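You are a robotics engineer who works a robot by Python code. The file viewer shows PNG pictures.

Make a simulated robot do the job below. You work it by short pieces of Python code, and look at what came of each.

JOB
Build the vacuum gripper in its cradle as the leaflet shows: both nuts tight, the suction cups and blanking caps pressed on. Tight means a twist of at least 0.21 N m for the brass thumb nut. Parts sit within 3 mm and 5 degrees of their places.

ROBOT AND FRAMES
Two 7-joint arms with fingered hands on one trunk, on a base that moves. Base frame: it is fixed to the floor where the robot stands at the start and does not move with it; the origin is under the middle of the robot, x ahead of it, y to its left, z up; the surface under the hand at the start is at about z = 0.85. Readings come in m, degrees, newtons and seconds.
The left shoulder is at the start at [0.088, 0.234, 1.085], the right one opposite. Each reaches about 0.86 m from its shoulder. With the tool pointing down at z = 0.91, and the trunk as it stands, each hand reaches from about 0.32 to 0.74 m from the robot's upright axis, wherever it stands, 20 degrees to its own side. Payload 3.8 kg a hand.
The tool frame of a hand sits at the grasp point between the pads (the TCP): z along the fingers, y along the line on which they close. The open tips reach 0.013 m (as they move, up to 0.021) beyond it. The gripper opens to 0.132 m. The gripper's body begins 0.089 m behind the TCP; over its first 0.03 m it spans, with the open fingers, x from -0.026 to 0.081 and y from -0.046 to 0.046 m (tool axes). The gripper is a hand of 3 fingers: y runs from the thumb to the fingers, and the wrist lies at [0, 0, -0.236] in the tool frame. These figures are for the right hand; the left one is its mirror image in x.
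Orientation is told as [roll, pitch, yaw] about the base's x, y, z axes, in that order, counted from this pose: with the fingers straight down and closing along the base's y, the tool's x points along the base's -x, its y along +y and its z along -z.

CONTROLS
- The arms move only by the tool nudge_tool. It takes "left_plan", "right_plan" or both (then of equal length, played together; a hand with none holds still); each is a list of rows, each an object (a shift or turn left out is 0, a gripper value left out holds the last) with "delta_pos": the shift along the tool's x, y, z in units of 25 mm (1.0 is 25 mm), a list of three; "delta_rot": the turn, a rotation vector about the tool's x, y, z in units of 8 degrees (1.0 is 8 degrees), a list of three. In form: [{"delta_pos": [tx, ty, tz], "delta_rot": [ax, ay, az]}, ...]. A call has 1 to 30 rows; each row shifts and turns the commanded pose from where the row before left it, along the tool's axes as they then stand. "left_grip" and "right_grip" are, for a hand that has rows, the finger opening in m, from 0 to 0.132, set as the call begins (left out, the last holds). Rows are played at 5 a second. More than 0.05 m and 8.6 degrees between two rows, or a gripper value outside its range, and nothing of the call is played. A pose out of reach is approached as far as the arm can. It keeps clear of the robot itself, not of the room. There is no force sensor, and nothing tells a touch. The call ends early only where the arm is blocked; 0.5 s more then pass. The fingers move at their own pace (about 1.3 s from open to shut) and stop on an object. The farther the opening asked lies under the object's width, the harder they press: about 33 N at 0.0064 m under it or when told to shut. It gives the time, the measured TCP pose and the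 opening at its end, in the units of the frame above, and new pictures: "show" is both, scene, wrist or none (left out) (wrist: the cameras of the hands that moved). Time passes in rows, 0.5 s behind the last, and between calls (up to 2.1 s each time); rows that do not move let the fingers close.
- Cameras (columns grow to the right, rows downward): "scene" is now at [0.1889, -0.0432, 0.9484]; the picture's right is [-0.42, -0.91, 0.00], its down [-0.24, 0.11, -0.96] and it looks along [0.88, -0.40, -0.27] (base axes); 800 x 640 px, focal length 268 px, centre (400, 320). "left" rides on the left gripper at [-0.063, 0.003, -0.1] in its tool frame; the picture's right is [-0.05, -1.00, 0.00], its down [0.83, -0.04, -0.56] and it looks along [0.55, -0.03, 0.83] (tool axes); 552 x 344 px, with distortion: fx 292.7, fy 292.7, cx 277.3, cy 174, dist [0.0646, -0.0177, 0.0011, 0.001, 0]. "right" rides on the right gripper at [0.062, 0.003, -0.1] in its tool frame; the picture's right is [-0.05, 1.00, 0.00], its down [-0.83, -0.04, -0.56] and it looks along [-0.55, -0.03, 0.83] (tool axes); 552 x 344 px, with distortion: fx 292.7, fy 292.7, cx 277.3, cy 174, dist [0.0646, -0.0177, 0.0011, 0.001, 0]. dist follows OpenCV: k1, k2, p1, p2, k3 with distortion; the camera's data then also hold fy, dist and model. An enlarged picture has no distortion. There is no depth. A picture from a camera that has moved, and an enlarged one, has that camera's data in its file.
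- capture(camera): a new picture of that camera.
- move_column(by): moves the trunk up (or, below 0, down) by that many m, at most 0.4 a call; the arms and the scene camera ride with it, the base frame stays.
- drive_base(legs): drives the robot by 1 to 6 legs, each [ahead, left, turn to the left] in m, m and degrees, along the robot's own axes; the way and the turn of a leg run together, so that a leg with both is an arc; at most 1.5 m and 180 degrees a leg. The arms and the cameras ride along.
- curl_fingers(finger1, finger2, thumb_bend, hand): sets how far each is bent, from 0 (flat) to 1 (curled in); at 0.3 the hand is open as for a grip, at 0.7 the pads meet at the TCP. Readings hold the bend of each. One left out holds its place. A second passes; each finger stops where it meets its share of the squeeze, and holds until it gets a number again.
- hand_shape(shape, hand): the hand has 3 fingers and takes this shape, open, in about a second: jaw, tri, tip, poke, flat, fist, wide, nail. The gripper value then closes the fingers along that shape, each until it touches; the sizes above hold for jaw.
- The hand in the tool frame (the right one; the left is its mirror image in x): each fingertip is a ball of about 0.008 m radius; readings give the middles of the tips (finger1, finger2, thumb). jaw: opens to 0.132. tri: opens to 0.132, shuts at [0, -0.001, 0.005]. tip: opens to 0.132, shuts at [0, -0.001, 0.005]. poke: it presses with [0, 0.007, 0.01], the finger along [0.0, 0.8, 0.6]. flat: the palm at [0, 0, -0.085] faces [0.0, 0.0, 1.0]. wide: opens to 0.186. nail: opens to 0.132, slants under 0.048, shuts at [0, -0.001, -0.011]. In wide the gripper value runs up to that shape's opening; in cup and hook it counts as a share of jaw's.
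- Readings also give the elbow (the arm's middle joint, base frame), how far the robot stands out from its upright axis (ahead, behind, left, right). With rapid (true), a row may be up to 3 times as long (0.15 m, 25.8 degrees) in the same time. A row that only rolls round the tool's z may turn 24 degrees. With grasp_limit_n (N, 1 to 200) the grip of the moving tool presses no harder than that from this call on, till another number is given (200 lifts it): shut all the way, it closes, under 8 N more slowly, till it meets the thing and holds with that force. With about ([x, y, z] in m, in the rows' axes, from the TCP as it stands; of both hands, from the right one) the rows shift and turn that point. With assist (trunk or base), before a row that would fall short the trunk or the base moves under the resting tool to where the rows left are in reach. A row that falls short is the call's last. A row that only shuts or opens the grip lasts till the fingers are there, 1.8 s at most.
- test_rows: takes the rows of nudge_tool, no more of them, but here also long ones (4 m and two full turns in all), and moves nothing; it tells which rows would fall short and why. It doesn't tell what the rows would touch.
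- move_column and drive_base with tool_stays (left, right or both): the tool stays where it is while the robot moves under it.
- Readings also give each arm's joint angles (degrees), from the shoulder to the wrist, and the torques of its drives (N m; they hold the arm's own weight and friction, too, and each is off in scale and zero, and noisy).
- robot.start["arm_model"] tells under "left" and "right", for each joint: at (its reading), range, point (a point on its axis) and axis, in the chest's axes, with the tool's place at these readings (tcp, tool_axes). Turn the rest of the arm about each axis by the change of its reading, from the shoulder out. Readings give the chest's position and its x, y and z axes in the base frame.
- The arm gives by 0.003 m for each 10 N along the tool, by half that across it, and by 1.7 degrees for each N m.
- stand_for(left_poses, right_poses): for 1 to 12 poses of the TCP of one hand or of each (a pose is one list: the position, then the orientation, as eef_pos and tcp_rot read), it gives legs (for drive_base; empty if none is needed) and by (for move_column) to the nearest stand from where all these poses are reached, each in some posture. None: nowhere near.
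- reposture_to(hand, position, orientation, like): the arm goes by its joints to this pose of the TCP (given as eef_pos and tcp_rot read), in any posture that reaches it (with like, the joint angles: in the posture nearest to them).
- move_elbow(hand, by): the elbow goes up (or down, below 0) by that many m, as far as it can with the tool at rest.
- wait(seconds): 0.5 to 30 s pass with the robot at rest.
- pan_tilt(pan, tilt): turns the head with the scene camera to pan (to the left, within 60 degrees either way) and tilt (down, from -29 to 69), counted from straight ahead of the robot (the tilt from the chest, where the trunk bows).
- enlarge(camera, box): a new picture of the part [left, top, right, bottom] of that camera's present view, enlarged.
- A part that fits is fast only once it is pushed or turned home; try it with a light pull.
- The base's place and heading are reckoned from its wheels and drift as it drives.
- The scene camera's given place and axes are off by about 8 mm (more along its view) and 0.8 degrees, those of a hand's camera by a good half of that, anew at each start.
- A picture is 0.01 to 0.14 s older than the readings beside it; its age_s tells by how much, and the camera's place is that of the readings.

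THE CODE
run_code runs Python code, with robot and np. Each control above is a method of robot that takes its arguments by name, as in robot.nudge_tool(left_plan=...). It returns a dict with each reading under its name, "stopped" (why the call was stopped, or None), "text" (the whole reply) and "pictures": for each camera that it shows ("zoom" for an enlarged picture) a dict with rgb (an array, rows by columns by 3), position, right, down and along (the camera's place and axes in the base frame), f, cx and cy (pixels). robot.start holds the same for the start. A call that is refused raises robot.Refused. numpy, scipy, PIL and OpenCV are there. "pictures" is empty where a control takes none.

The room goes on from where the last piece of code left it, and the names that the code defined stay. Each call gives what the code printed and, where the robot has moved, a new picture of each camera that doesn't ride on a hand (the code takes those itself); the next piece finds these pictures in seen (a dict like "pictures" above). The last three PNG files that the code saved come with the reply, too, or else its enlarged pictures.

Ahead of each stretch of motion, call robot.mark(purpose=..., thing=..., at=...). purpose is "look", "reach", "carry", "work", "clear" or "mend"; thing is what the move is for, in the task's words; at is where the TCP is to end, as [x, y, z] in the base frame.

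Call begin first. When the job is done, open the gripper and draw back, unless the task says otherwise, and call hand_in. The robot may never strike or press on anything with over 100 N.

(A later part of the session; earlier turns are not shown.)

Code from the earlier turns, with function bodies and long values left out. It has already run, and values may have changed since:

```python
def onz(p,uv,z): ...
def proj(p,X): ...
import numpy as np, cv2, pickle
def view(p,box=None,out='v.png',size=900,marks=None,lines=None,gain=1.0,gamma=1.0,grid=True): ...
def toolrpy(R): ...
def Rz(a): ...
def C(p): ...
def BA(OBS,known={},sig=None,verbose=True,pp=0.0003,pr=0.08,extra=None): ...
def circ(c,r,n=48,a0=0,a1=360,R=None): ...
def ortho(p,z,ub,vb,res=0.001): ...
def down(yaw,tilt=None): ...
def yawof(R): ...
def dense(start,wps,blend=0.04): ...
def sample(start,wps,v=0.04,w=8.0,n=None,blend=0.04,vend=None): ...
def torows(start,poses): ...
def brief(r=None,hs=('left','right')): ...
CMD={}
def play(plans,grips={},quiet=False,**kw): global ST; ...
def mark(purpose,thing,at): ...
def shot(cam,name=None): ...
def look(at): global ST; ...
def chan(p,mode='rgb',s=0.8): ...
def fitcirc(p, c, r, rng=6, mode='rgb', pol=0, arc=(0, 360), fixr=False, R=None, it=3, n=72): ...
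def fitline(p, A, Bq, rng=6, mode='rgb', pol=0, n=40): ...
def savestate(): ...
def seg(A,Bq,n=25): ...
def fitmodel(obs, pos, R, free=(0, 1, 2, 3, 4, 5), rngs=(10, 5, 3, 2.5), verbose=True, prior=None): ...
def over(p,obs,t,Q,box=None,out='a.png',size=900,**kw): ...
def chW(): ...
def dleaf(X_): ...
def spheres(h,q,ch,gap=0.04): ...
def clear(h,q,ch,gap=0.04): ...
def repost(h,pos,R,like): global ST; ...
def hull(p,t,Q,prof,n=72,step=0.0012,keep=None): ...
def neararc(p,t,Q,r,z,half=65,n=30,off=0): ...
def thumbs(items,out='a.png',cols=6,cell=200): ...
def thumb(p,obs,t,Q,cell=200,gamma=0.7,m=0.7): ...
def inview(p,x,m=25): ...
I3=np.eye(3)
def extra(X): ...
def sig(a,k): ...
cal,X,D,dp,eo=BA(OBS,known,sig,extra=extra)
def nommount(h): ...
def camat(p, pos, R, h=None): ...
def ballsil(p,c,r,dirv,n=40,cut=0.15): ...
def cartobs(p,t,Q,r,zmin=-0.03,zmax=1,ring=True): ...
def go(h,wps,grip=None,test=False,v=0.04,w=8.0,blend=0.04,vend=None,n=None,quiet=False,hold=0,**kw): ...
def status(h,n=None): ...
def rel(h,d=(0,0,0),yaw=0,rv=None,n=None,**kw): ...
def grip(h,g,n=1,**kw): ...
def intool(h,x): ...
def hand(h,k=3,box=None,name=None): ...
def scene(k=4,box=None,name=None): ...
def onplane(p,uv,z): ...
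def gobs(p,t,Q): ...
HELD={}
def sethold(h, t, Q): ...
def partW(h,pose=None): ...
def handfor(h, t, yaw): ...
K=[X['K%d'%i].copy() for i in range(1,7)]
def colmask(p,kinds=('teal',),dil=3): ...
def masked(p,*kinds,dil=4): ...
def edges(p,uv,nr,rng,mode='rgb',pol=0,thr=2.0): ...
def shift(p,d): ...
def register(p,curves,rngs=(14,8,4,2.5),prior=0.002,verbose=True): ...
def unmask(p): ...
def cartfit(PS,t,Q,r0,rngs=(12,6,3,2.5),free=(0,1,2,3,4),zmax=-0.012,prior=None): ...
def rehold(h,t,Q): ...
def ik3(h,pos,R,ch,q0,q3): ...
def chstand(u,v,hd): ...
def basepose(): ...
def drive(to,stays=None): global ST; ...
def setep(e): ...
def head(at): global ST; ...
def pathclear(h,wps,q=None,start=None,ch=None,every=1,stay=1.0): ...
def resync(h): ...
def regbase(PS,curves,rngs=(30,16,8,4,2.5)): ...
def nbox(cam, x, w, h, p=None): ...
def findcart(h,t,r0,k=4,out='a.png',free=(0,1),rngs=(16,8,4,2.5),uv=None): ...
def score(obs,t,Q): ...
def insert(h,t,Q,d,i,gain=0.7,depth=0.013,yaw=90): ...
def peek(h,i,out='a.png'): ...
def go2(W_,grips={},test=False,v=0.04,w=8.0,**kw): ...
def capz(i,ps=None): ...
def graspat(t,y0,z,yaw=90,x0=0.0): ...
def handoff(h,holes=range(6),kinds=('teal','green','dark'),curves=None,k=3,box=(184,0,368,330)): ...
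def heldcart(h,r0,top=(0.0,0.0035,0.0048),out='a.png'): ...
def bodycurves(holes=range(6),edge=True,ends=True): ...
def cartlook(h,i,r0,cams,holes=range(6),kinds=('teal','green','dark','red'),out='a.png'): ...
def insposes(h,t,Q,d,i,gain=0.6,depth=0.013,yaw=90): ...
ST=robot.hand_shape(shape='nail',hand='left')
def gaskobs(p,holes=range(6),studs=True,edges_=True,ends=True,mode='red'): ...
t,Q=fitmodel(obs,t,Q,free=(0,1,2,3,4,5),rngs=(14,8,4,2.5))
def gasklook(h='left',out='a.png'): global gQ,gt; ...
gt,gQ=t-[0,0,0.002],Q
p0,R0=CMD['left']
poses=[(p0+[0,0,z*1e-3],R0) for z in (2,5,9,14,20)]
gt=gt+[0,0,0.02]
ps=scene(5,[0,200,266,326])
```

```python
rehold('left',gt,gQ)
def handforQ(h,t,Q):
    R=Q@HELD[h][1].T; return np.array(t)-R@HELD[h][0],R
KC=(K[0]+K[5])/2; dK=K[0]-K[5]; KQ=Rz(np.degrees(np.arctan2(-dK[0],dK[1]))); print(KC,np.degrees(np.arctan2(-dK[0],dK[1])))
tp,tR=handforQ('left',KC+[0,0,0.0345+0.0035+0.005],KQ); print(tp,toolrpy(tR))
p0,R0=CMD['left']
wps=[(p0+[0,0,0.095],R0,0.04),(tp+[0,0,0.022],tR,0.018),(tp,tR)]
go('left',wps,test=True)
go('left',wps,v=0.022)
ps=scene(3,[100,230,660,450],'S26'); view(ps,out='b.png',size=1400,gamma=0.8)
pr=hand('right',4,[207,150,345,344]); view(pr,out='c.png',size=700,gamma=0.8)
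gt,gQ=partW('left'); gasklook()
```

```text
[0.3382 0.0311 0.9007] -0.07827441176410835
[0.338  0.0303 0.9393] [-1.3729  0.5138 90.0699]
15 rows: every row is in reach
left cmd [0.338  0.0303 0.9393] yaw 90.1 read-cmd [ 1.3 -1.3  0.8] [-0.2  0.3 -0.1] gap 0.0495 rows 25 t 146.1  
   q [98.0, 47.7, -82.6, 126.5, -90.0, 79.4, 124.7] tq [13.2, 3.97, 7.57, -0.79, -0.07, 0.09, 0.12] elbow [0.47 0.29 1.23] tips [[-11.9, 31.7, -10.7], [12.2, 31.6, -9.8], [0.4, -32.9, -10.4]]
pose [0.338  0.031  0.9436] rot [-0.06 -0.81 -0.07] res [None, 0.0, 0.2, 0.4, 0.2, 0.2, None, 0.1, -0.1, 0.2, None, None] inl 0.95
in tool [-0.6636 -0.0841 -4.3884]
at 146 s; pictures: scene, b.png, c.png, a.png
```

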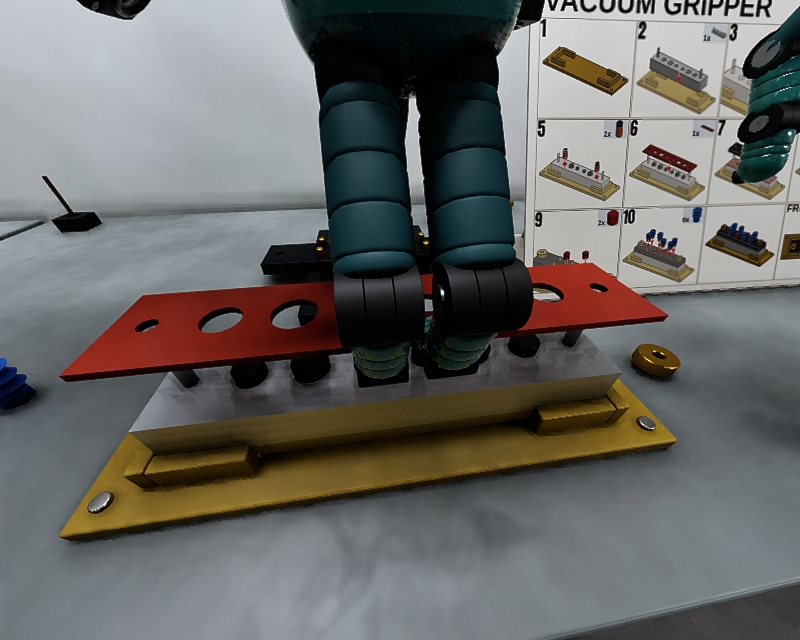

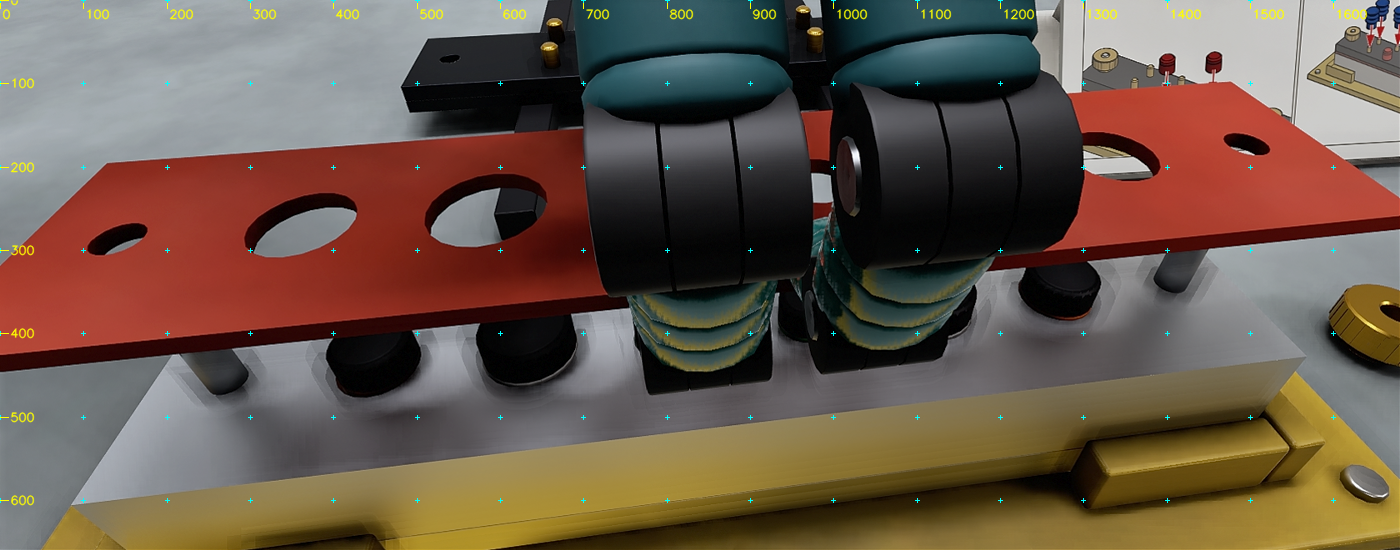

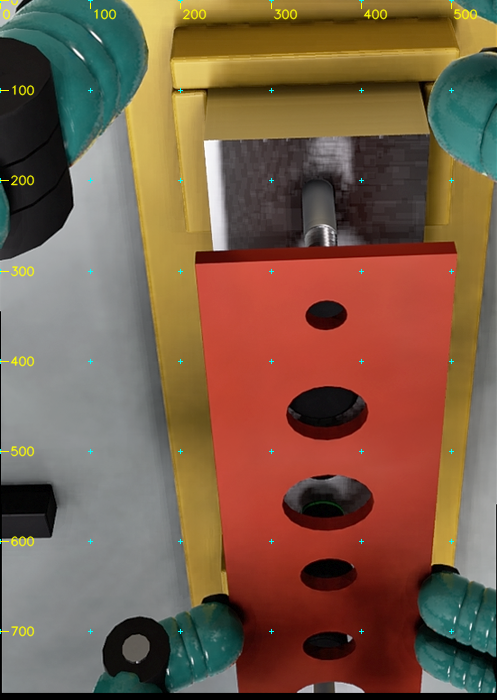

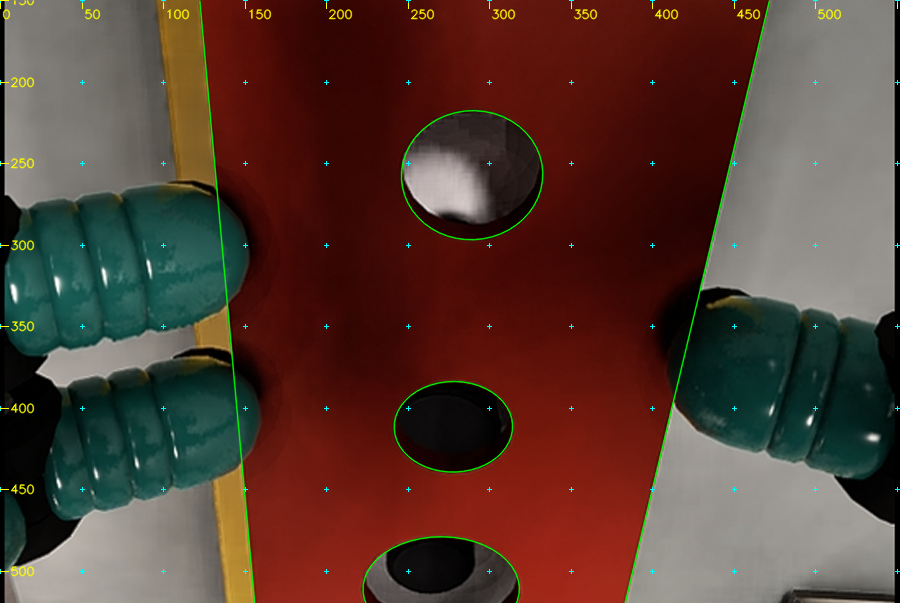

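```python
lib=r'''
STP=[(0.003,0),(0.004,-0.001),(0.004,-0.034)]
def studobs(p,t,zmin=-0.03): return [(p,c) for c in hull(p,t,I3,STP,keep=lambda A:A[:,2]>zmin)]
'''
open('lib28.py','w').write(lib); exec(lib)
p23=register(masked(C('S23'),'dark'),bodycurves((0,1,3,4,5)),rngs=(4,2.5)); STUD=[]; ims=[]
for s in (1,-1):
    t=KC+KQ@[0,s*0.118,0.0345]; obs=studobs(unmask(p23),t); t2,_=fitmodel(obs,t,I3,free=(0,1,2),rngs=(6,3,2.5)); print((t2-t)*1e3); STUD.append(t); ims.append(thumb(obs[0][0],obs,t2,I3,300))
thumbs(ims,'c.png',cell=300)
m=KC; d=KQ[:,1]; n=KQ[:,0]
near=[seg(m-0.028*n-0.13*d,m-0.028*n+0.13*d,90),seg(m+0.135*d-0.026*n,m+0.135*d+0.005*n,20),seg(m-0.135*d-0.026*n,m-0.135*d+0.005*n,20)]
ps2=register(masked(ps,'teal','dark','red'),near,rngs=(5,3,2.5),prior=0.0003)
pr2=register(masked(pr,'teal','red'),[seg(m+s*0.028*n-0.133*d,m+s*0.028*n-0.09*d,30) for s in(1,-1)]+[seg(m-0.135*d-0.026*n,m-0.135*d+0.026*n,30)],rngs=(10,5,3,2.5))
obs=gaskobs(masked(ps2,'teal'),holes=(0,1,5),mode='rgb')
t,Q=fitmodel(obs,gt,gQ,rngs=(10,6,3,2.5)); over(obs[0][0],obs,t,Q,[0,0,1680,660],'a.png',1400)
for s,st in zip((1,-1),STUD): print('hole-stud mm',(t+Q@[0,s*0.118,-0.0035]-st)*1e3)
obs2=gaskobs(masked(pr2,'teal'),holes=(2,3,4,5),mode='rgb')
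t2,Q2=fitmodel(obs2,t,Q,free=(0,1,5),rngs=(8,4,2.5)); over(obs2[0][0],obs2,t2,Q2,[0,0,552,776],'b.png',700)
print('right cam: hole-stud mm',(t2+Q2@[0,-0.118,-0.0035]-STUD[1])*1e3)
```

```text
pose [ 0.0002 -0.     -0.0002] rot [0. 0. 0.] res [-0.0, -0.0, 0.1, -0.1, -0.0, 0.2, -0.2, 0.1, -0.2] inl 0.99
pose [0.3416 0.1521 0.9331] rot [0. 0. 0.] res [-0.0] inl 0.88
[ 3.2667  2.9863 -2.0942]
pose [ 0.3479 -0.0979  0.9282] rot [0. 0. 0.] res [-0.1] inl 0.62
[  9.8967 -11.0063  -6.9826]
pose [ 0.0002 -0.     -0.0003] rot [0. 0. 0.] res [-0.0, -0.0, 0.0] inl 1.0
pose [ 0.0007 -0.0003 -0.001 ] rot [0. 0. 0.] res [-0.0, -0.0, -0.0] inl 1.0
pose [0.3379 0.0309 0.9443] rot [-0.15 -0.83 -0.02] res [0.5, 0.3, 0.1, 0.4, 0.2, -0.1, 0.1, 0.1, -0.1] inl 0.86
hole-stud mm [-0.2804 -0.2017  5.2912]
hole-stud mm [-0.0571 -0.2011  5.8919]
pose [0.3378 0.0307 0.9443] rot [-0.15 -0.83  0.05] res [-0.1, -0.1, -0.0, -0.0, None, 0.3, -0.4, 0.5, None, -0.3] inl 0.96
right cam: hole-stud mm [-0.0248 -0.3902  5.8919]
at 146 s; pictures: c.png, a.png, b.png
```

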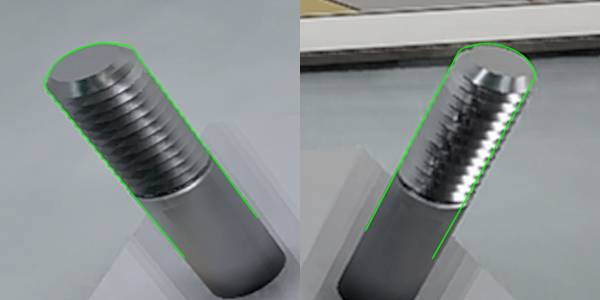

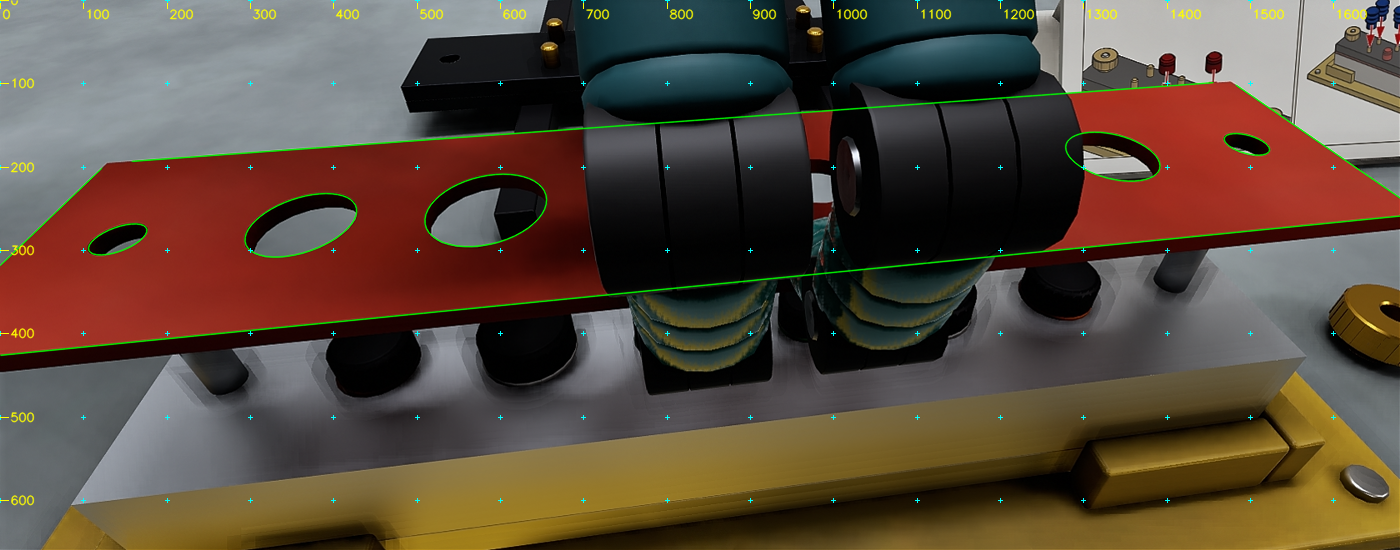

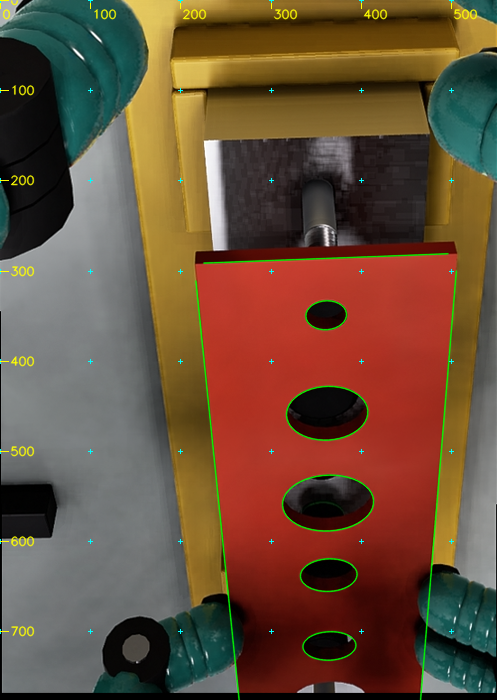

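```python
for st in STUD:
    obs=studobs(unmask(p23),st); t2,_=fitmodel(obs,st,I3,free=(2,),rngs=(6,3,2.5))
rehold('left',t,Q); gt,gQ=t,Q
a=handforQ('left',KC+[0,0,0.0345+0.0035+0.003],KQ)
poses=[a]+[(a[0]-[0,0,z*1e-3],a[1]) for z in (2,4,6.5,10)]
play({'left':torows(CMD['left'],poses)},quiet=True); CMD['left']=poses[-1]; status('left')
ps=scene(3,[60,230,680,450]); ps2=masked(register(masked(ps,'teal','dark','red'),near,rngs=(5,3,2.5),prior=0.0003),'teal')
obs=gaskobs(ps2,holes=(0,1,5),studs=False,mode='rgb'); t,Q=fitmodel(obs,*partW('left'),rngs=(14,8,4,2.5)); over(ps2,obs,t,Q,[0,0,1860,660],'a.png',1400); print((t-partW('left')[0])*1e3)
```

```text
pose [0.3383 0.1491 0.9356] rot [0. 0. 0.] res [0.5] inl 0.7
pose [ 0.338  -0.0869  0.9356] rot [0. 0. 0.] res [0.3] inl 0.83
left cmd [0.3382 0.0305 0.9267] yaw 90.0 read-cmd [ 2.  -0.6  0.5] [-0.1  0.   0.1] gap 0.0495 rows None t 147.5  
   q [96.6, 47.3, -83.5, 126.1, -91.6, 78.7, 124.5] tq [13.59, 3.6, 7.11, -0.13, -0.12, 0.16, 0.17] elbow [0.48 0.29 1.22] tips [[-11.9, 31.7, -10.7], [12.2, 31.6, -9.8], [0.4, -32.9, -10.4]]
pose [ 0.0002 -0.     -0.0003] rot [0. 0. 0.] res [0.0, 0.0, -0.0] inl 0.99
pose [0.338  0.0316 0.9318] rot [-0.1  -0.41 -0.01] res [0.4, 0.4, 0.3, -0.0, 0.1, 0.0, -0.0] inl 0.96
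[-0.1638  0.491   0.0626]
at 148 s; pictures: scene, a.png
```

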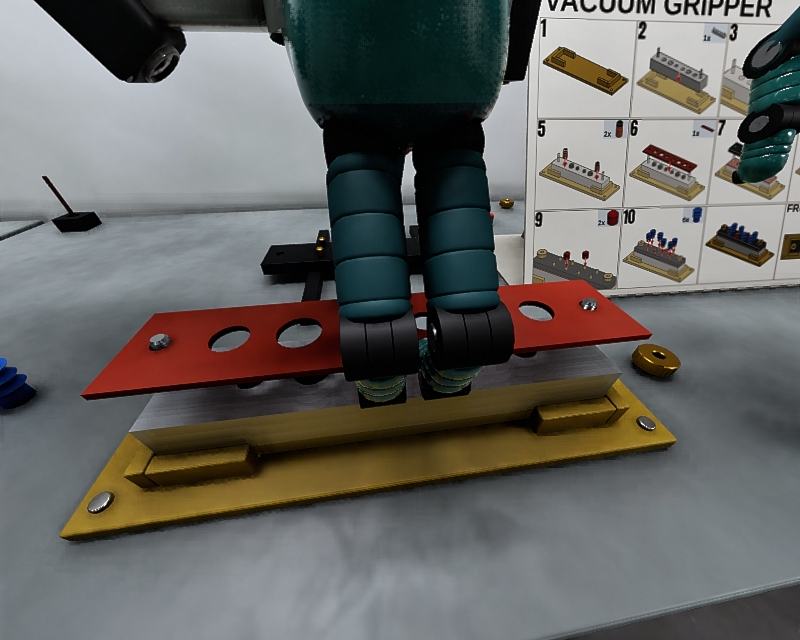

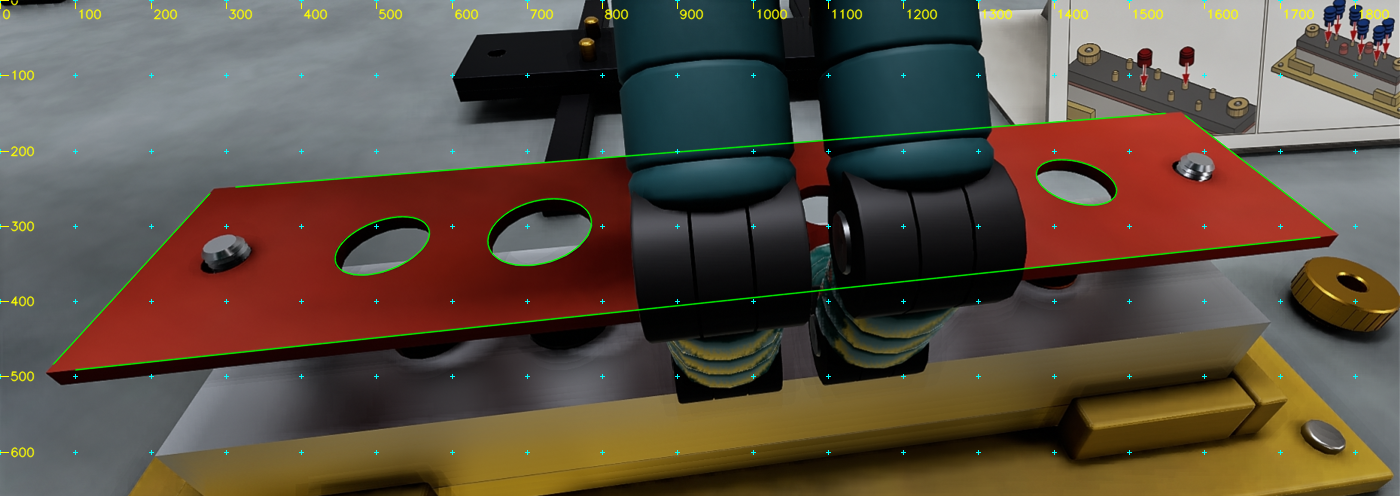

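```python
rel('left',(0,-0.4,-27.3),v=0.006)
ps=scene(3,[60,230,680,480]); ps2=masked(register(masked(ps,'teal','dark','red'),[circ(X[k],0.005) for k in ('scNL','scNR')],rngs=(3,2.5),prior=0.00003),'teal')
obs=gaskobs(ps2,holes=(),studs=False,mode='rgb'); t,Q=fitmodel(obs,*partW('left'),rngs=(8,4,2.5)); over(ps2,obs,t,Q,[0,0,1860,750],'a.png',1400); print((t-KC)*1e3)
```

```text
left cmd [0.3382 0.0301 0.8994] yaw 90.0 read-cmd [0.9 0.1 1. ] [-0.1  0.  -0. ] gap 0.0495 rows 8 t 149.3  
   q [94.7, 46.0, -86.6, 125.4, -95.5, 76.4, 125.0] tq [12.25, 4.05, 6.81, -0.37, -0.19, 0.07, 0.1] elbow [0.47 0.29 1.21] tips [[-11.9, 31.7, -10.7], [12.2, 31.6, -9.8], [0.4, -32.9, -10.4]]
pose [ 0. -0.  0.] rot [0. 0. 0.] res [None, 1.6] inl 0.14
pose [0.338  0.0315 0.9045] rot [ 0.01 -0.46 -0.07] res [0.0, 0.0, -0.0, -0.0] inl 0.95
[-0.118   0.3672  3.7665]
at 149 s; pictures: scene, a.png
```

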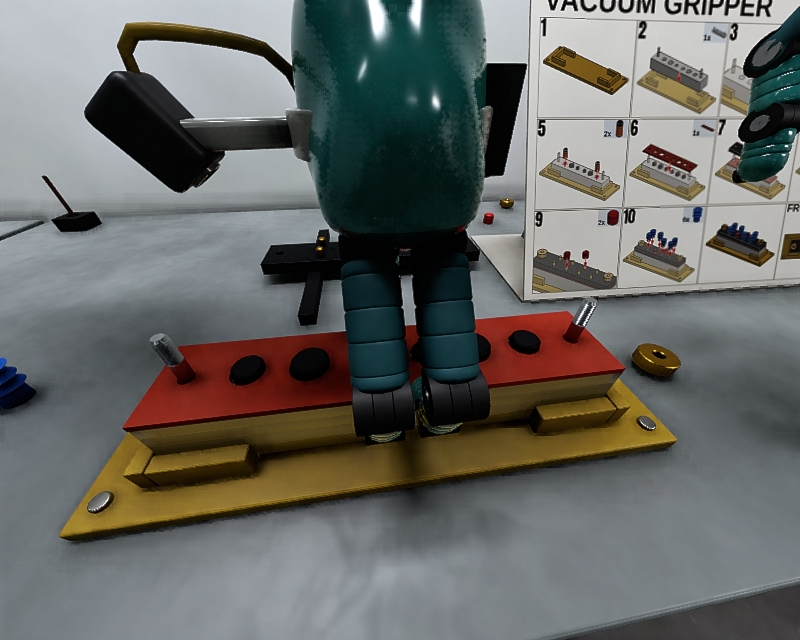

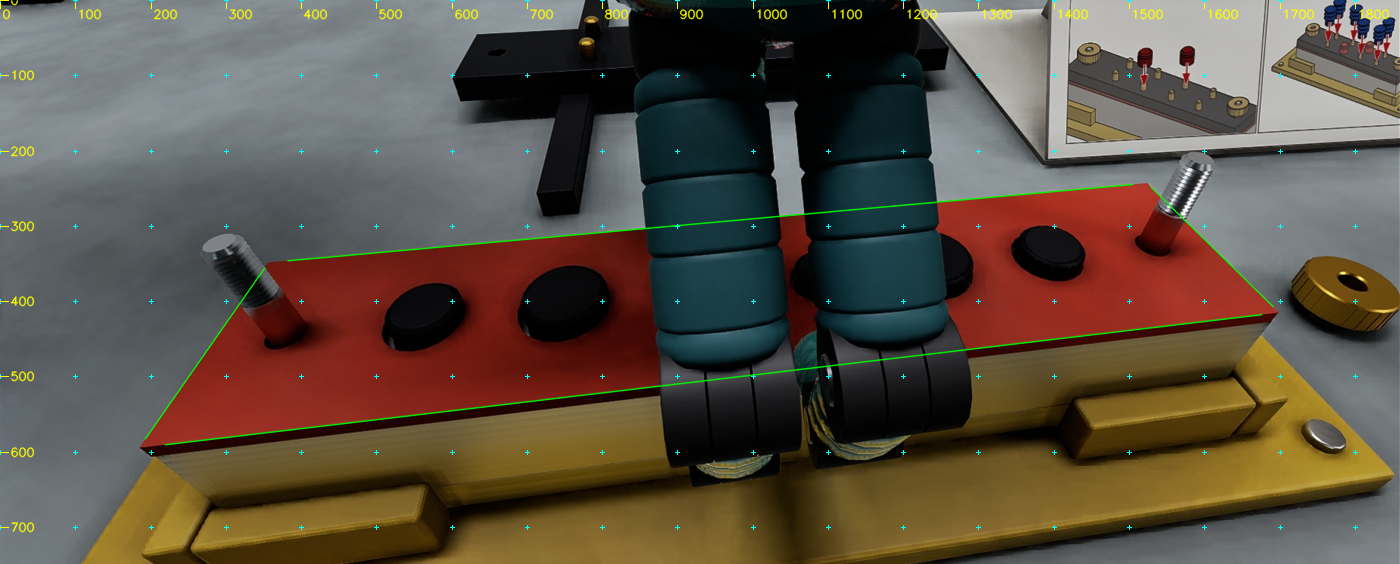

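```python
mark('clear','red gasket',CMD['left'][0]+[0,0,0.05])
grip('left',0.072)
p0,R0=CMD['left']
mark('reach','black plate',[0.5575,0.031,0.877])
go('left',[(p0+[0,0,0.065],down(90),0.025),([0.5575,0.031,0.96],down(90))])
ST=robot.hand_shape(shape='jaw',hand='left')
ps=scene(3,[60,200,680,480],'S27'); 
obs=gaskobs(ps,holes=(),studs=False,mode='rgb'); t,Q=fitmodel(obs,KC+[0,0,0.0036],KQ,rngs=(6,4,2.5)); print((t-KC)*1e3); view(ps,out='b.png',size=1300,gamma=0.8)
pl=hand('left',3,[138,0,414,344],'H27L'); view(pl,out='a.png',size=900,gamma=0.5);
savestate()
```

```text
left cmd [0.3382 0.0301 0.8994] yaw 90.0 read-cmd [0.8 0.2 0.7] [-0.1  0.   0.1] gap 0.0723 rows None t 150.9  
   q [94.7, 46.0, -86.6, 125.4, -95.5, 76.4, 125.1] tq [13.38, 3.79, 7.17, 0.31, -0.03, 0.19, 0.13] elbow [0.47 0.29 1.21] tips [[-12.3, 43.4, 5.8], [11.6, 42.9, 5.8], [-0.4, -45.4, 4.7]]
left cmd [0.5575 0.031  0.96  ] yaw 90.0 read-cmd [-1.4  0.6 -0.6] [0.1 0.1 0.1] gap 0.0722 rows 10 t 153.4  
   q [96.1, 52.4, -81.3, 87.2, -82.6, 83.3, 79.8] tq [16.92, 4.71, 7.22, -1.91, -0.13, 0.19, 0.14] elbow [0.47 0.32 1.23] tips [[-12.3, 43.4, 5.8], [11.6, 43.3, 4.8], [-0.4, -45.4, 4.7]]
pose [0.3382 0.0315 0.9043] rot [ 0.02  0.06 -0.05] res [0.0, 0.0, -0.0, -0.0] inl 0.97
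[-0.0032  0.3492  3.5423]
at 154 s; pictures: scene, b.png, a.png
```

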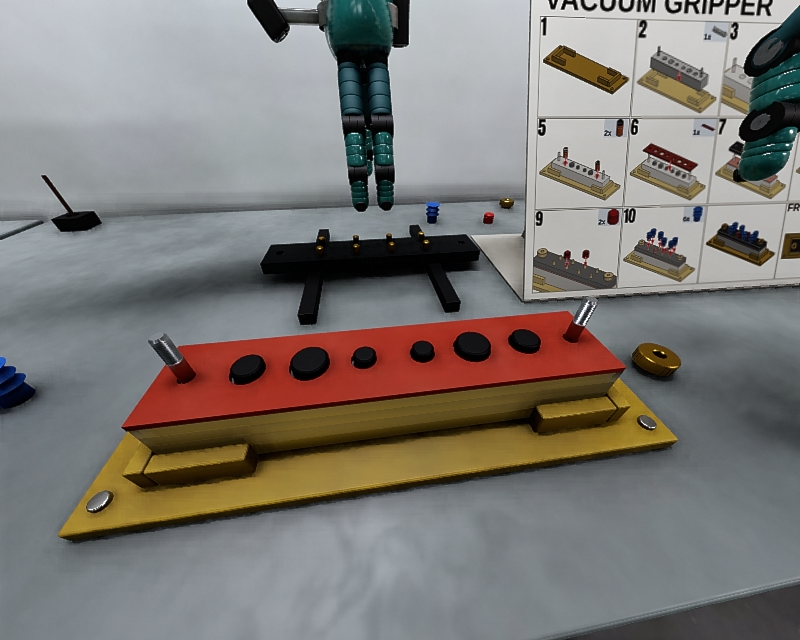

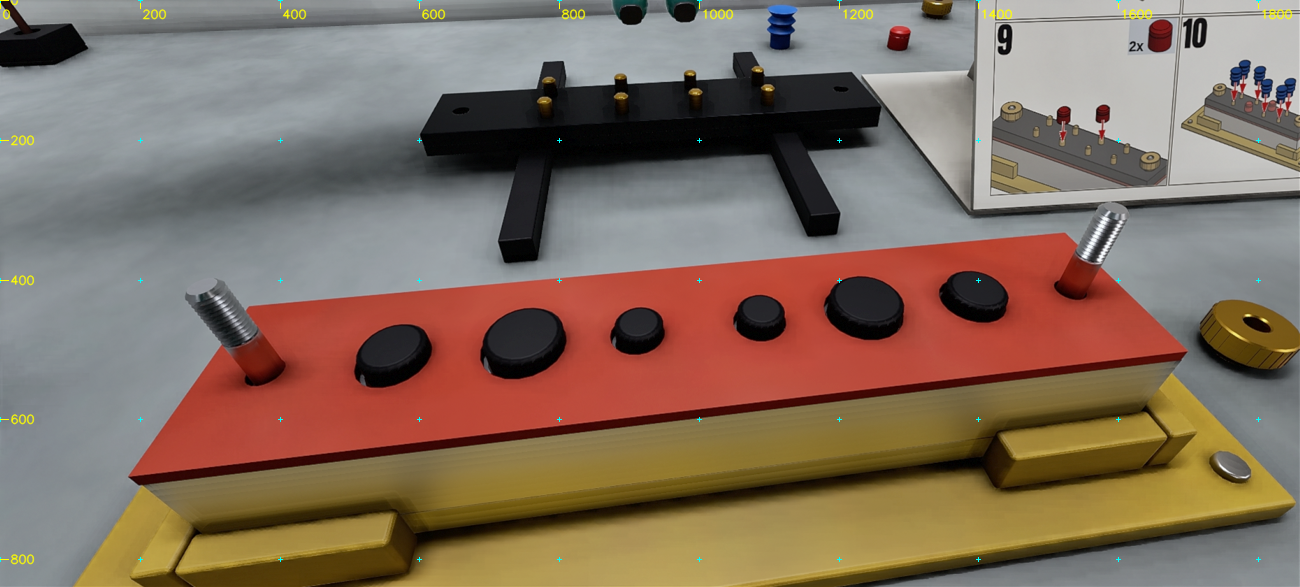

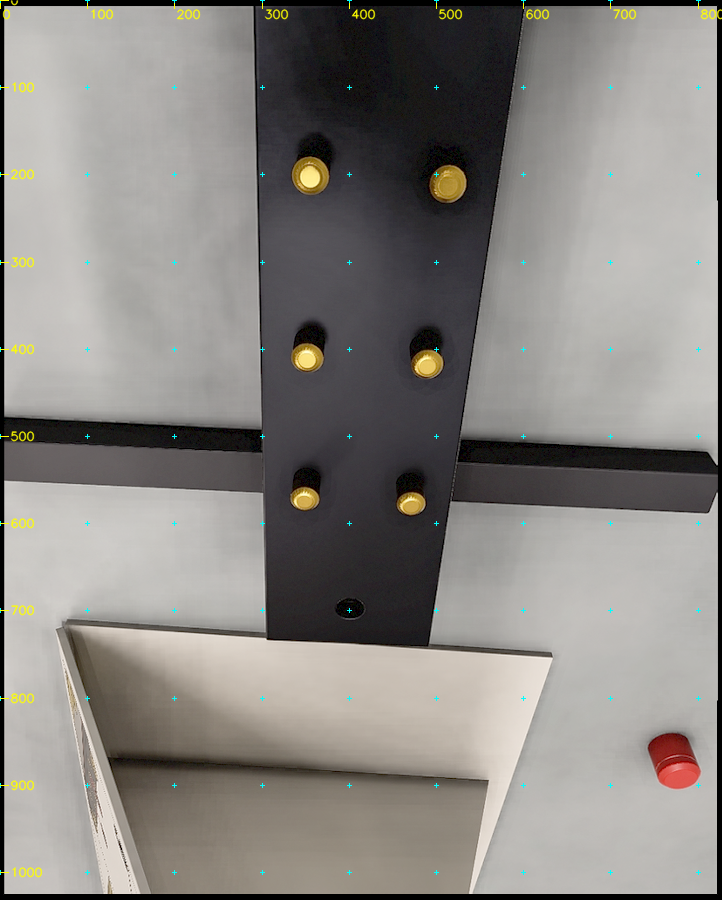

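```python
zp=0.8785
def plateobs(p,hole=True,edges_=(1,-1),ends=(1,-1),mode='rgb'):
    o=[(p,seg([s*0.028,-0.13,0],[s*0.028,0.13,0],110),mode) for s in edges_]+[(p,seg([-0.026,s*0.135,0],[0.026,s*0.135,0],25),mode) for s in ends]
    return o
obs=plateobs(pl); t,Q=fitmodel(obs,[0.5575,0.031,zp],I3,free=(0,1,2,5),rngs=(14,8,4,2.5)); PT,PQ=t,Q
for uv in [(310,176),(448,184),(307,358),(426.5,364),(305,498),(411,503)]:
    uv=np.array(uv)*1032/900; c,r,q=fitcirc(pl,onz(pl,uv,t[2]+0.009),0.0035,rng=4,mode='yellow',arc=(-170,-10)); print((Q.T@(c-t)*1e3).round(2),round(r*2000,2),q)
c,r,q=fitcirc(pl,t+Q@[0,-0.118,0],0.0045,rng=4); print('hole',(Q.T@(c-t)*1e3).round(2),round(r*2000,2),q)
pz=scene(6,[250,215,490,290],'S27z')
obs=plateobs(pz,edges_=(1,),ends=(1,))+[(pz,seg([-0.028,s*0.135,-0.002],[-0.028,s*0.135,-0.012],8)) for s in (1,-1)]
ts,Qs=fitmodel(obs,t,Q,free=(0,1),rngs=(10,5,2.5))
L=[proj(pz,ts+np.array([[-.028,.135,z],[-.028,-.135,z],[.028,-.135,z],[.028,.135,z],[-.028,.135,z]])@Qs.T) for z in (0,-0.014)]
L+=[proj(pz,circ(ts+Qs@[s*0.015,y,z],0.0035)) for s in (1,-1) for y in (0.066,0.022,-0.022,-0.066) for z in (0,0.009)]
view(pz,None,'a.png',1440,lines=L,gamma=0.5);
```

```text
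pose [0.5586 0.0289 0.8772] rot [ 0.    0.   -0.15] res [-0.0, -0.0, None, -0.1] inl 0.93
[-14.71  21.97   9.  ] 6.91 (0.33, 0.84)
[15.75 22.05  9.  ] 6.89 (0.22, 0.78)
[-14.78 -22.09   9.  ] 7.34 (0.24, 0.88)
[ 15.55 -22.07   9.  ] 7.21 (0.21, 0.97)
[-15.02 -66.74   9.  ] 7.33 (0.37, 0.88)
[ 15.46 -67.1    9.  ] 6.65 (0.18, 0.97)
hole [   0.03 -118.28    0.  ] 9.27 (0.24, 0.96)
pose [0.5605 0.0317 0.8772] rot [ 0.    0.   -0.15] res [0.0, -0.1, -0.1, -0.2] inl 0.9
at 154 s; pictures: a.png
```

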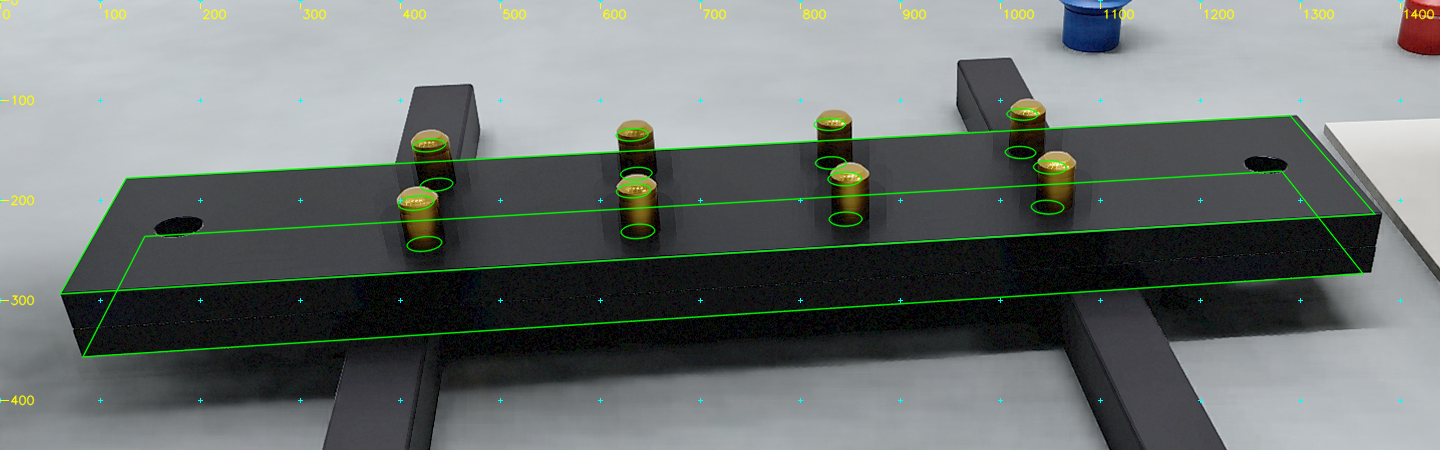

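```python
go('left',[([0.558,0.0305,0.90],down(89.9),0),([0.558,0.0305,0.8765],down(89.9))],grip=0.072,v=0.022)
BARB=[[s*0.015,y] for s in (-1,1) for y in (0.066,0.022,-0.022,-0.066)]
def platelook(h,t,Q,free=(0,1,2,3,4,5),out='a.png',rngs=(20,10,5,2.5)):
    p=masked(hand(h,2,[120,0,432,344]),'teal'); obs=plateobs(p)
    for b in BARB:
        c=np.r_[b,0.011]; cv=hull(p,t+Q@c,Q,[(0.0025,0),(0.0036,-0.0011)],n=36); obs+=[(p,k+c,'yellow') for k in cv]
    t,Q=fitmodel(obs,t,Q,free=free,rngs=rngs); print('in tool',intool(h,t)*1e3); over(p,obs,t,Q,[0,0,624,688],out,800,gamma=0.6); return t,Q
PT,PQ=platelook('left',np.array([0.558,0.0305,0.8785]),PQ,free=(0,1,2,5))
```

```text
left cmd [0.558  0.0305 0.8765] yaw 89.9 read-cmd [-0.2 -0.8  0.4] [0.1 0.1 0.3] gap 0.0717 rows 7 t 156.2  
   q [89.2, 48.7, -84.1, 84.8, -88.4, 76.2, 79.9] tq [17.16, 5.22, 7.63, -0.66, -0.1, 0.12, 0.14] elbow [0.48 0.31 1.19] tips [[-12.0, 43.4, 4.6], [11.1, 43.1, 4.4], [0.0, -45.1, 3.3]]
pose [0.558  0.0299 0.8767] rot [ 0.    0.   -0.24] res [-0.4, 0.2, None, 0.6, None, -1.7, -1.1, -0.7, None, -1.6, -1.1, -1.3] inl 0.58
in tool [ 0.57   -0.0285 -0.166 ]
at 156 s; pictures: scene, a.png
```

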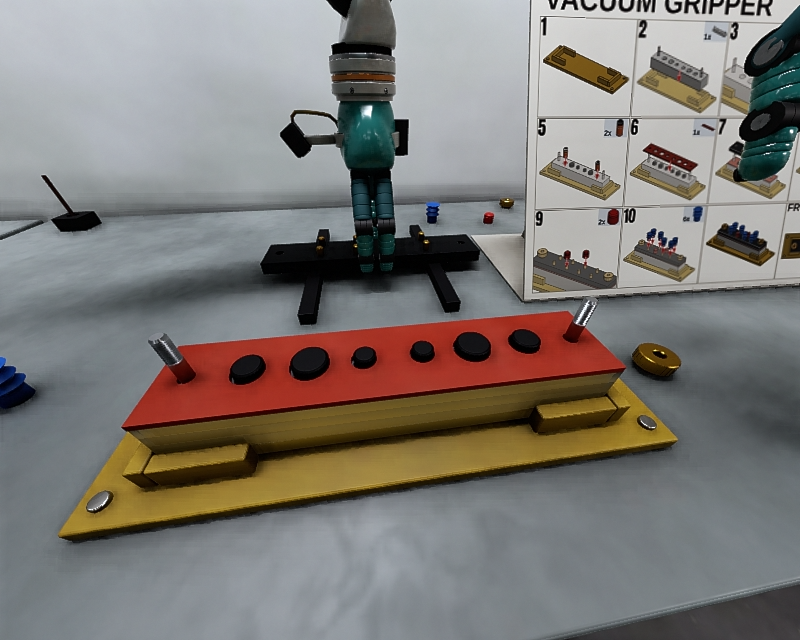

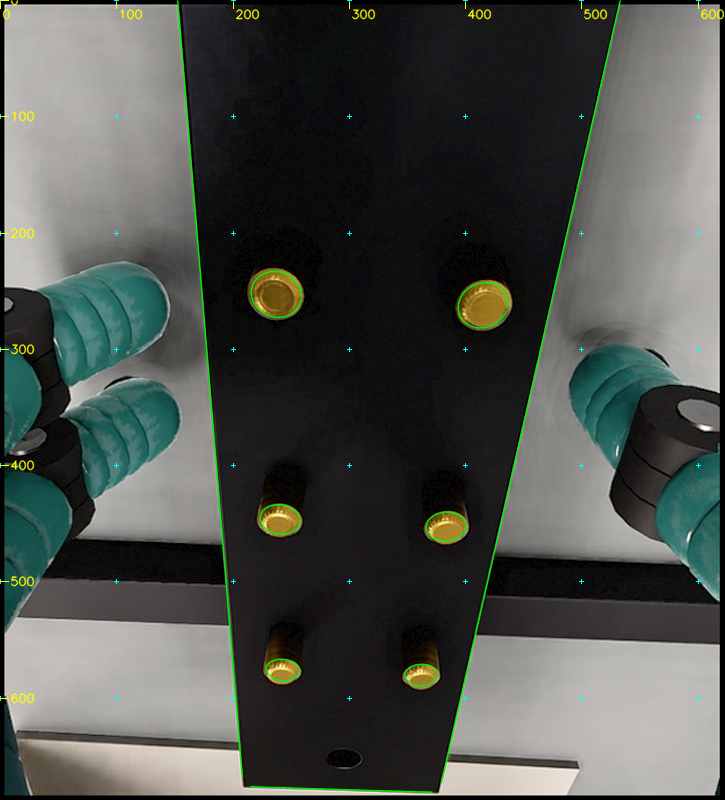

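```python
def platelook(h,t,Q,free=(0,1,2,3,4,5),out='a.png',rngs=(20,10,5,2.5)):
    p=masked(hand(h,2,[120,0,432,344]),'teal'); obs=plateobs(p)
    for b in BARB:
        c=np.r_[b,0.012]; cv=hull(p,t+Q@c,Q,[(0.0026,0),(0.004,-0.0015)],n=36); obs+=[(p,k+c,'yellow') for k in cv]
    t,Q=fitmodel(obs,t,Q,free=free,rngs=rngs); print('in tool',intool(h,t)*1e3); over(p,obs,t,Q,[0,0,624,688],out,800,gamma=0.6); return t,Q
rel('left',(-0.5,-0.4,-2),n=1)
grip('left',0.0,grasp_limit_n=200)
mark('carry','black plate',[0.338,0.031,0.916])
rel('left',(0,0,30),v=0.012)
PT,PQ=platelook('left',PT+[0,0,0.03],PQ)
pz=scene(4,[230,170,500,300]); view(pz,out='b.png',size=1100,gamma=0.6);
```

```text
left cmd [0.5575 0.0301 0.8745] yaw 89.9 read-cmd [ 0.7 -0.6  1.6] [-0.   0.1  0.2] gap 0.0723 rows 1 t 156.7  
   q [89.1, 48.5, -84.2, 84.6, -88.5, 76.1, 79.9] tq [16.54, 4.66, 7.69, -0.89, -0.21, 0.14, 0.15] elbow [0.48 0.31 1.18] tips [[-12.0, 44.1, 4.9], [12.2, 43.5, 5.6], [0.0, -45.1, 3.3]]
left cmd [0.5575 0.0301 0.8745] yaw 89.9 read-cmd [ 1.4 -0.6  0.6] [0.1 0.2 0.3] gap 0.0502 rows None t 159.0  
   q [89.0, 48.5, -84.2, 84.7, -88.4, 76.1, 79.9] tq [18.0, 6.49, 8.64, -0.02, -0.06, 0.16, 0.14] elbow [0.48 0.31 1.18] tips [[-12.4, 32.3, 4.7], [12.2, 33.0, 4.9], [-0.1, -32.9, 4.0]]
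left cmd [0.5575 0.0301 0.9045] yaw 89.9 read-cmd [ 0.2 -0.8  2.2] [-0.   0.1  0.3] gap 0.0502 rows 6 t 160.8  
   q [91.4, 50.0, -82.8, 86.0, -86.6, 78.8, 80.1] tq [19.6, 5.35, 9.63, -0.91, -0.14, 0.22, 0.16] elbow [0.48 0.31 1.2 ] tips [[-12.4, 32.3, 4.7], [12.2, 33.0, 4.9], [-0.1, -32.9, 4.0]]
pose [0.5572 0.0308 0.9069] rot [-0.26 -0.36 -0.25] res [-0.1, 0.2, None, None, None, 0.3, 0.2, 0.2, None, 0.3, 0.3, 0.3] inl 0.91
in tool [-0.7264  0.3339 -2.3603]
at 161 s; pictures: scene, a.png, b.png
```

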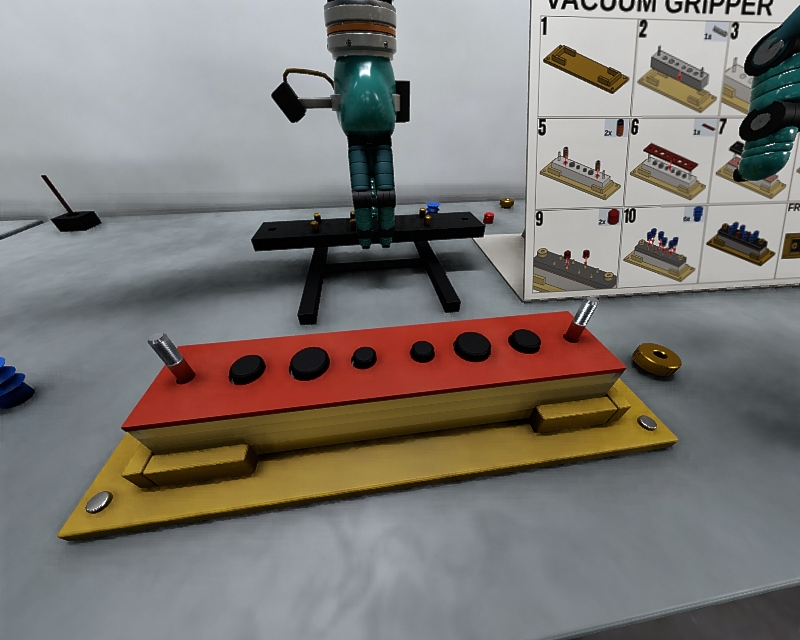

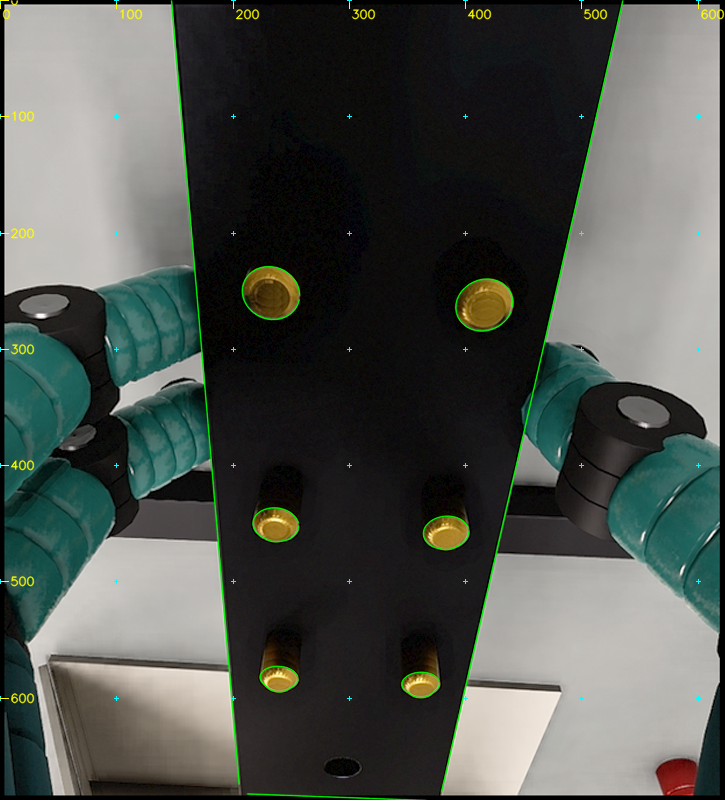

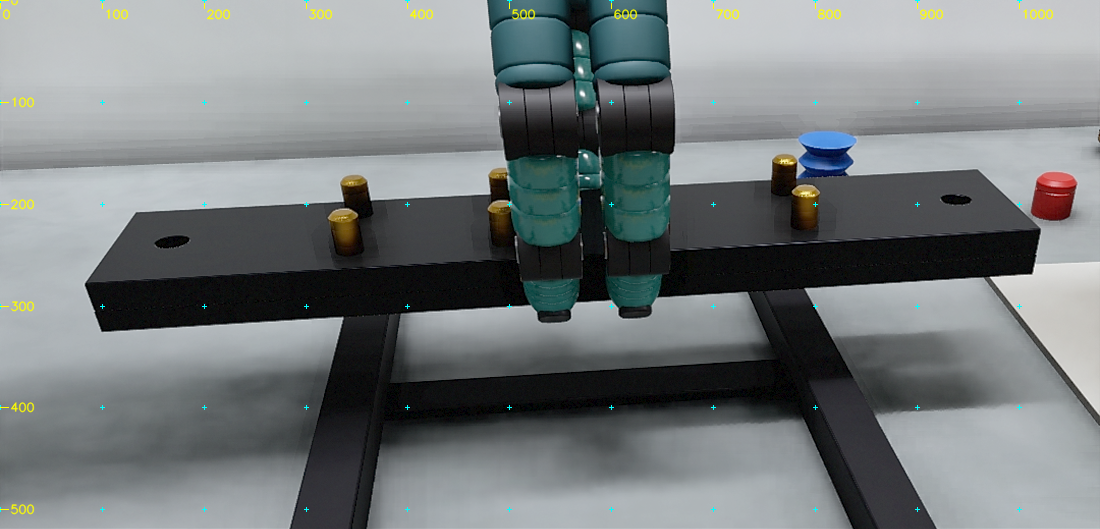

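```python
rehold('left',PT,PQ)
tp,tR=handforQ('left',KC+[0,0,0.035+0.014+0.005],KQ); p0,R0=CMD['left']
go('left',[(p0+[0,0.001,0.065],R0,0.04),(tp+[0,0,0.02],tR,0.016),(tp,tR)],v=0.028)
def plateglobal(h='left',other='right'):
    ps=scene(3,[30,200,700,480]); GT=KC+[0,0.00035,0.0036]
    nearg=[seg(GT-0.028*n-0.13*d,GT-0.028*n+0.13*d,90),seg(GT+0.135*d-0.026*n,GT+0.135*d-0.005*n,20),seg(GT-0.135*d-0.026*n,GT-0.135*d-0.005*n,20)]
    ps2=masked(register(masked(ps,'teal'),nearg,rngs=(4,3,2.5),prior=0.0003),'teal')
    t,Q=partW(h)
    obs=[(ps2,seg([0.028,a,0],[0.028,b,0],40)) for a,b in((0.13,0.09),(-0.09,-0.13))]+[(ps2,seg([-0.026,s*0.135,0],[0.026,s*0.135,0],25)) for s in (1,-1)]
    obs+=[(ps2,seg([-0.028,a,-0.014],[-0.028,b,-0.014],40)) for a,b in((0.13,0.05),(-0.05,-0.13))]+[(ps2,seg([-0.028,s*0.135,-0.002],[-0.028,s*0.135,-0.012],10)) for s in (1,-1)]
    for b in BARB:
        if abs(b[1])>0.05: c=np.r_[b,0.012]; obs+=[(ps2,k+c,'yellow') for k in hull(ps2,t+Q@c,Q,[(0.0026,0),(0.004,-0.0015),(0.004,-0.012)],n=36,keep=lambda A:A[:,2]>-0.003)]
    t,Q=fitmodel(obs,t,Q,rngs=(10,6,3,2.5)); over(ps2,obs,t,Q,[0,0,2010,840],'a.png',1400,gamma=0.6)
    for s,st in zip((1,-1),STUD): print('hole-stud mm',(t+Q@[0,s*0.118,-0.014]-st)*1e3)
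    return t,Q
m=KC; d=KQ[:,1]; n=KQ[:,0]
t,Q=plateglobal()
pr=hand('right',4,[207,150,345,344]); GT=KC+[0,0.00035,0.0036]
pr2=masked(register(masked(pr,'teal'),[seg(GT+s*0.028*n-0.133*d,GT+s*0.028*n-0.1*d,30) for s in(1,-1)]+[seg(GT-0.135*d-0.026*n,GT-0.135*d+0.026*n,30)],rngs=(10,5,3,2.5)),'teal')
obs2=[(pr2,seg([s*0.028,-0.13,0],[s*0.028,-0.04,0],40)) for s in (1,-1)]+[(pr2,seg([-0.026,-0.135,-0.014],[0.026,-0.135,-0.014],25))]
t2,Q2=fitmodel(obs2,t,Q,free=(0,1),rngs=(8,4,2.5)); over(pr2,obs2,t2,Q2,[0,0,552,776],'b.png',700,gamma=0.6); print('right cam: hole-stud mm',(t2+Q2@[0,-0.118,-0.014]-STUD[1])*1e3)
```

```text
left cmd [0.3385 0.0304 0.9523] yaw 90.1 read-cmd [ 1.5 -1.7  3.2] [-0.2  0.  -0.1] gap 0.0502 rows 13 t 163.6  
   q [99.5, 48.7, -81.2, 125.5, -85.9, 80.2, 122.7] tq [14.74, 4.66, 8.46, -1.26, -0.04, 0.11, 0.13] elbow [0.47 0.29 1.24] tips [[-12.4, 32.3, 4.7], [12.2, 33.0, 4.9], [-0.1, -32.9, 4.0]]
pose [-0.0002  0.     -0.    ] rot [0. 0. 0.] res [-0.0, -0.0, -0.0] inl 0.79
pose [0.3395 0.0318 0.9558] rot [ 0.11 -0.25 -0.23] res [-0.0, None, 0.0, -2.8, -1.8, 0.2, 0.6, -0.2, 0.0, 0.9, 0.2, None] inl 0.68
hole-stud mm [1.6881 0.6906 6.8436]
hole-stud mm [1.0553 0.6927 6.4039]
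pose [ 0.0003  0.0002 -0.001 ] rot [0. 0. 0.] res [0.0, 0.0, 0.0] inl 1.0
pose [0.3387 0.0314 0.9558] rot [ 0.11 -0.25 -0.23] res [2.3, -0.1, -0.1] inl 0.53
right cam: hole-stud mm [0.3128 0.2966 6.4039]
at 164 s; pictures: scene, a.png, b.png
```

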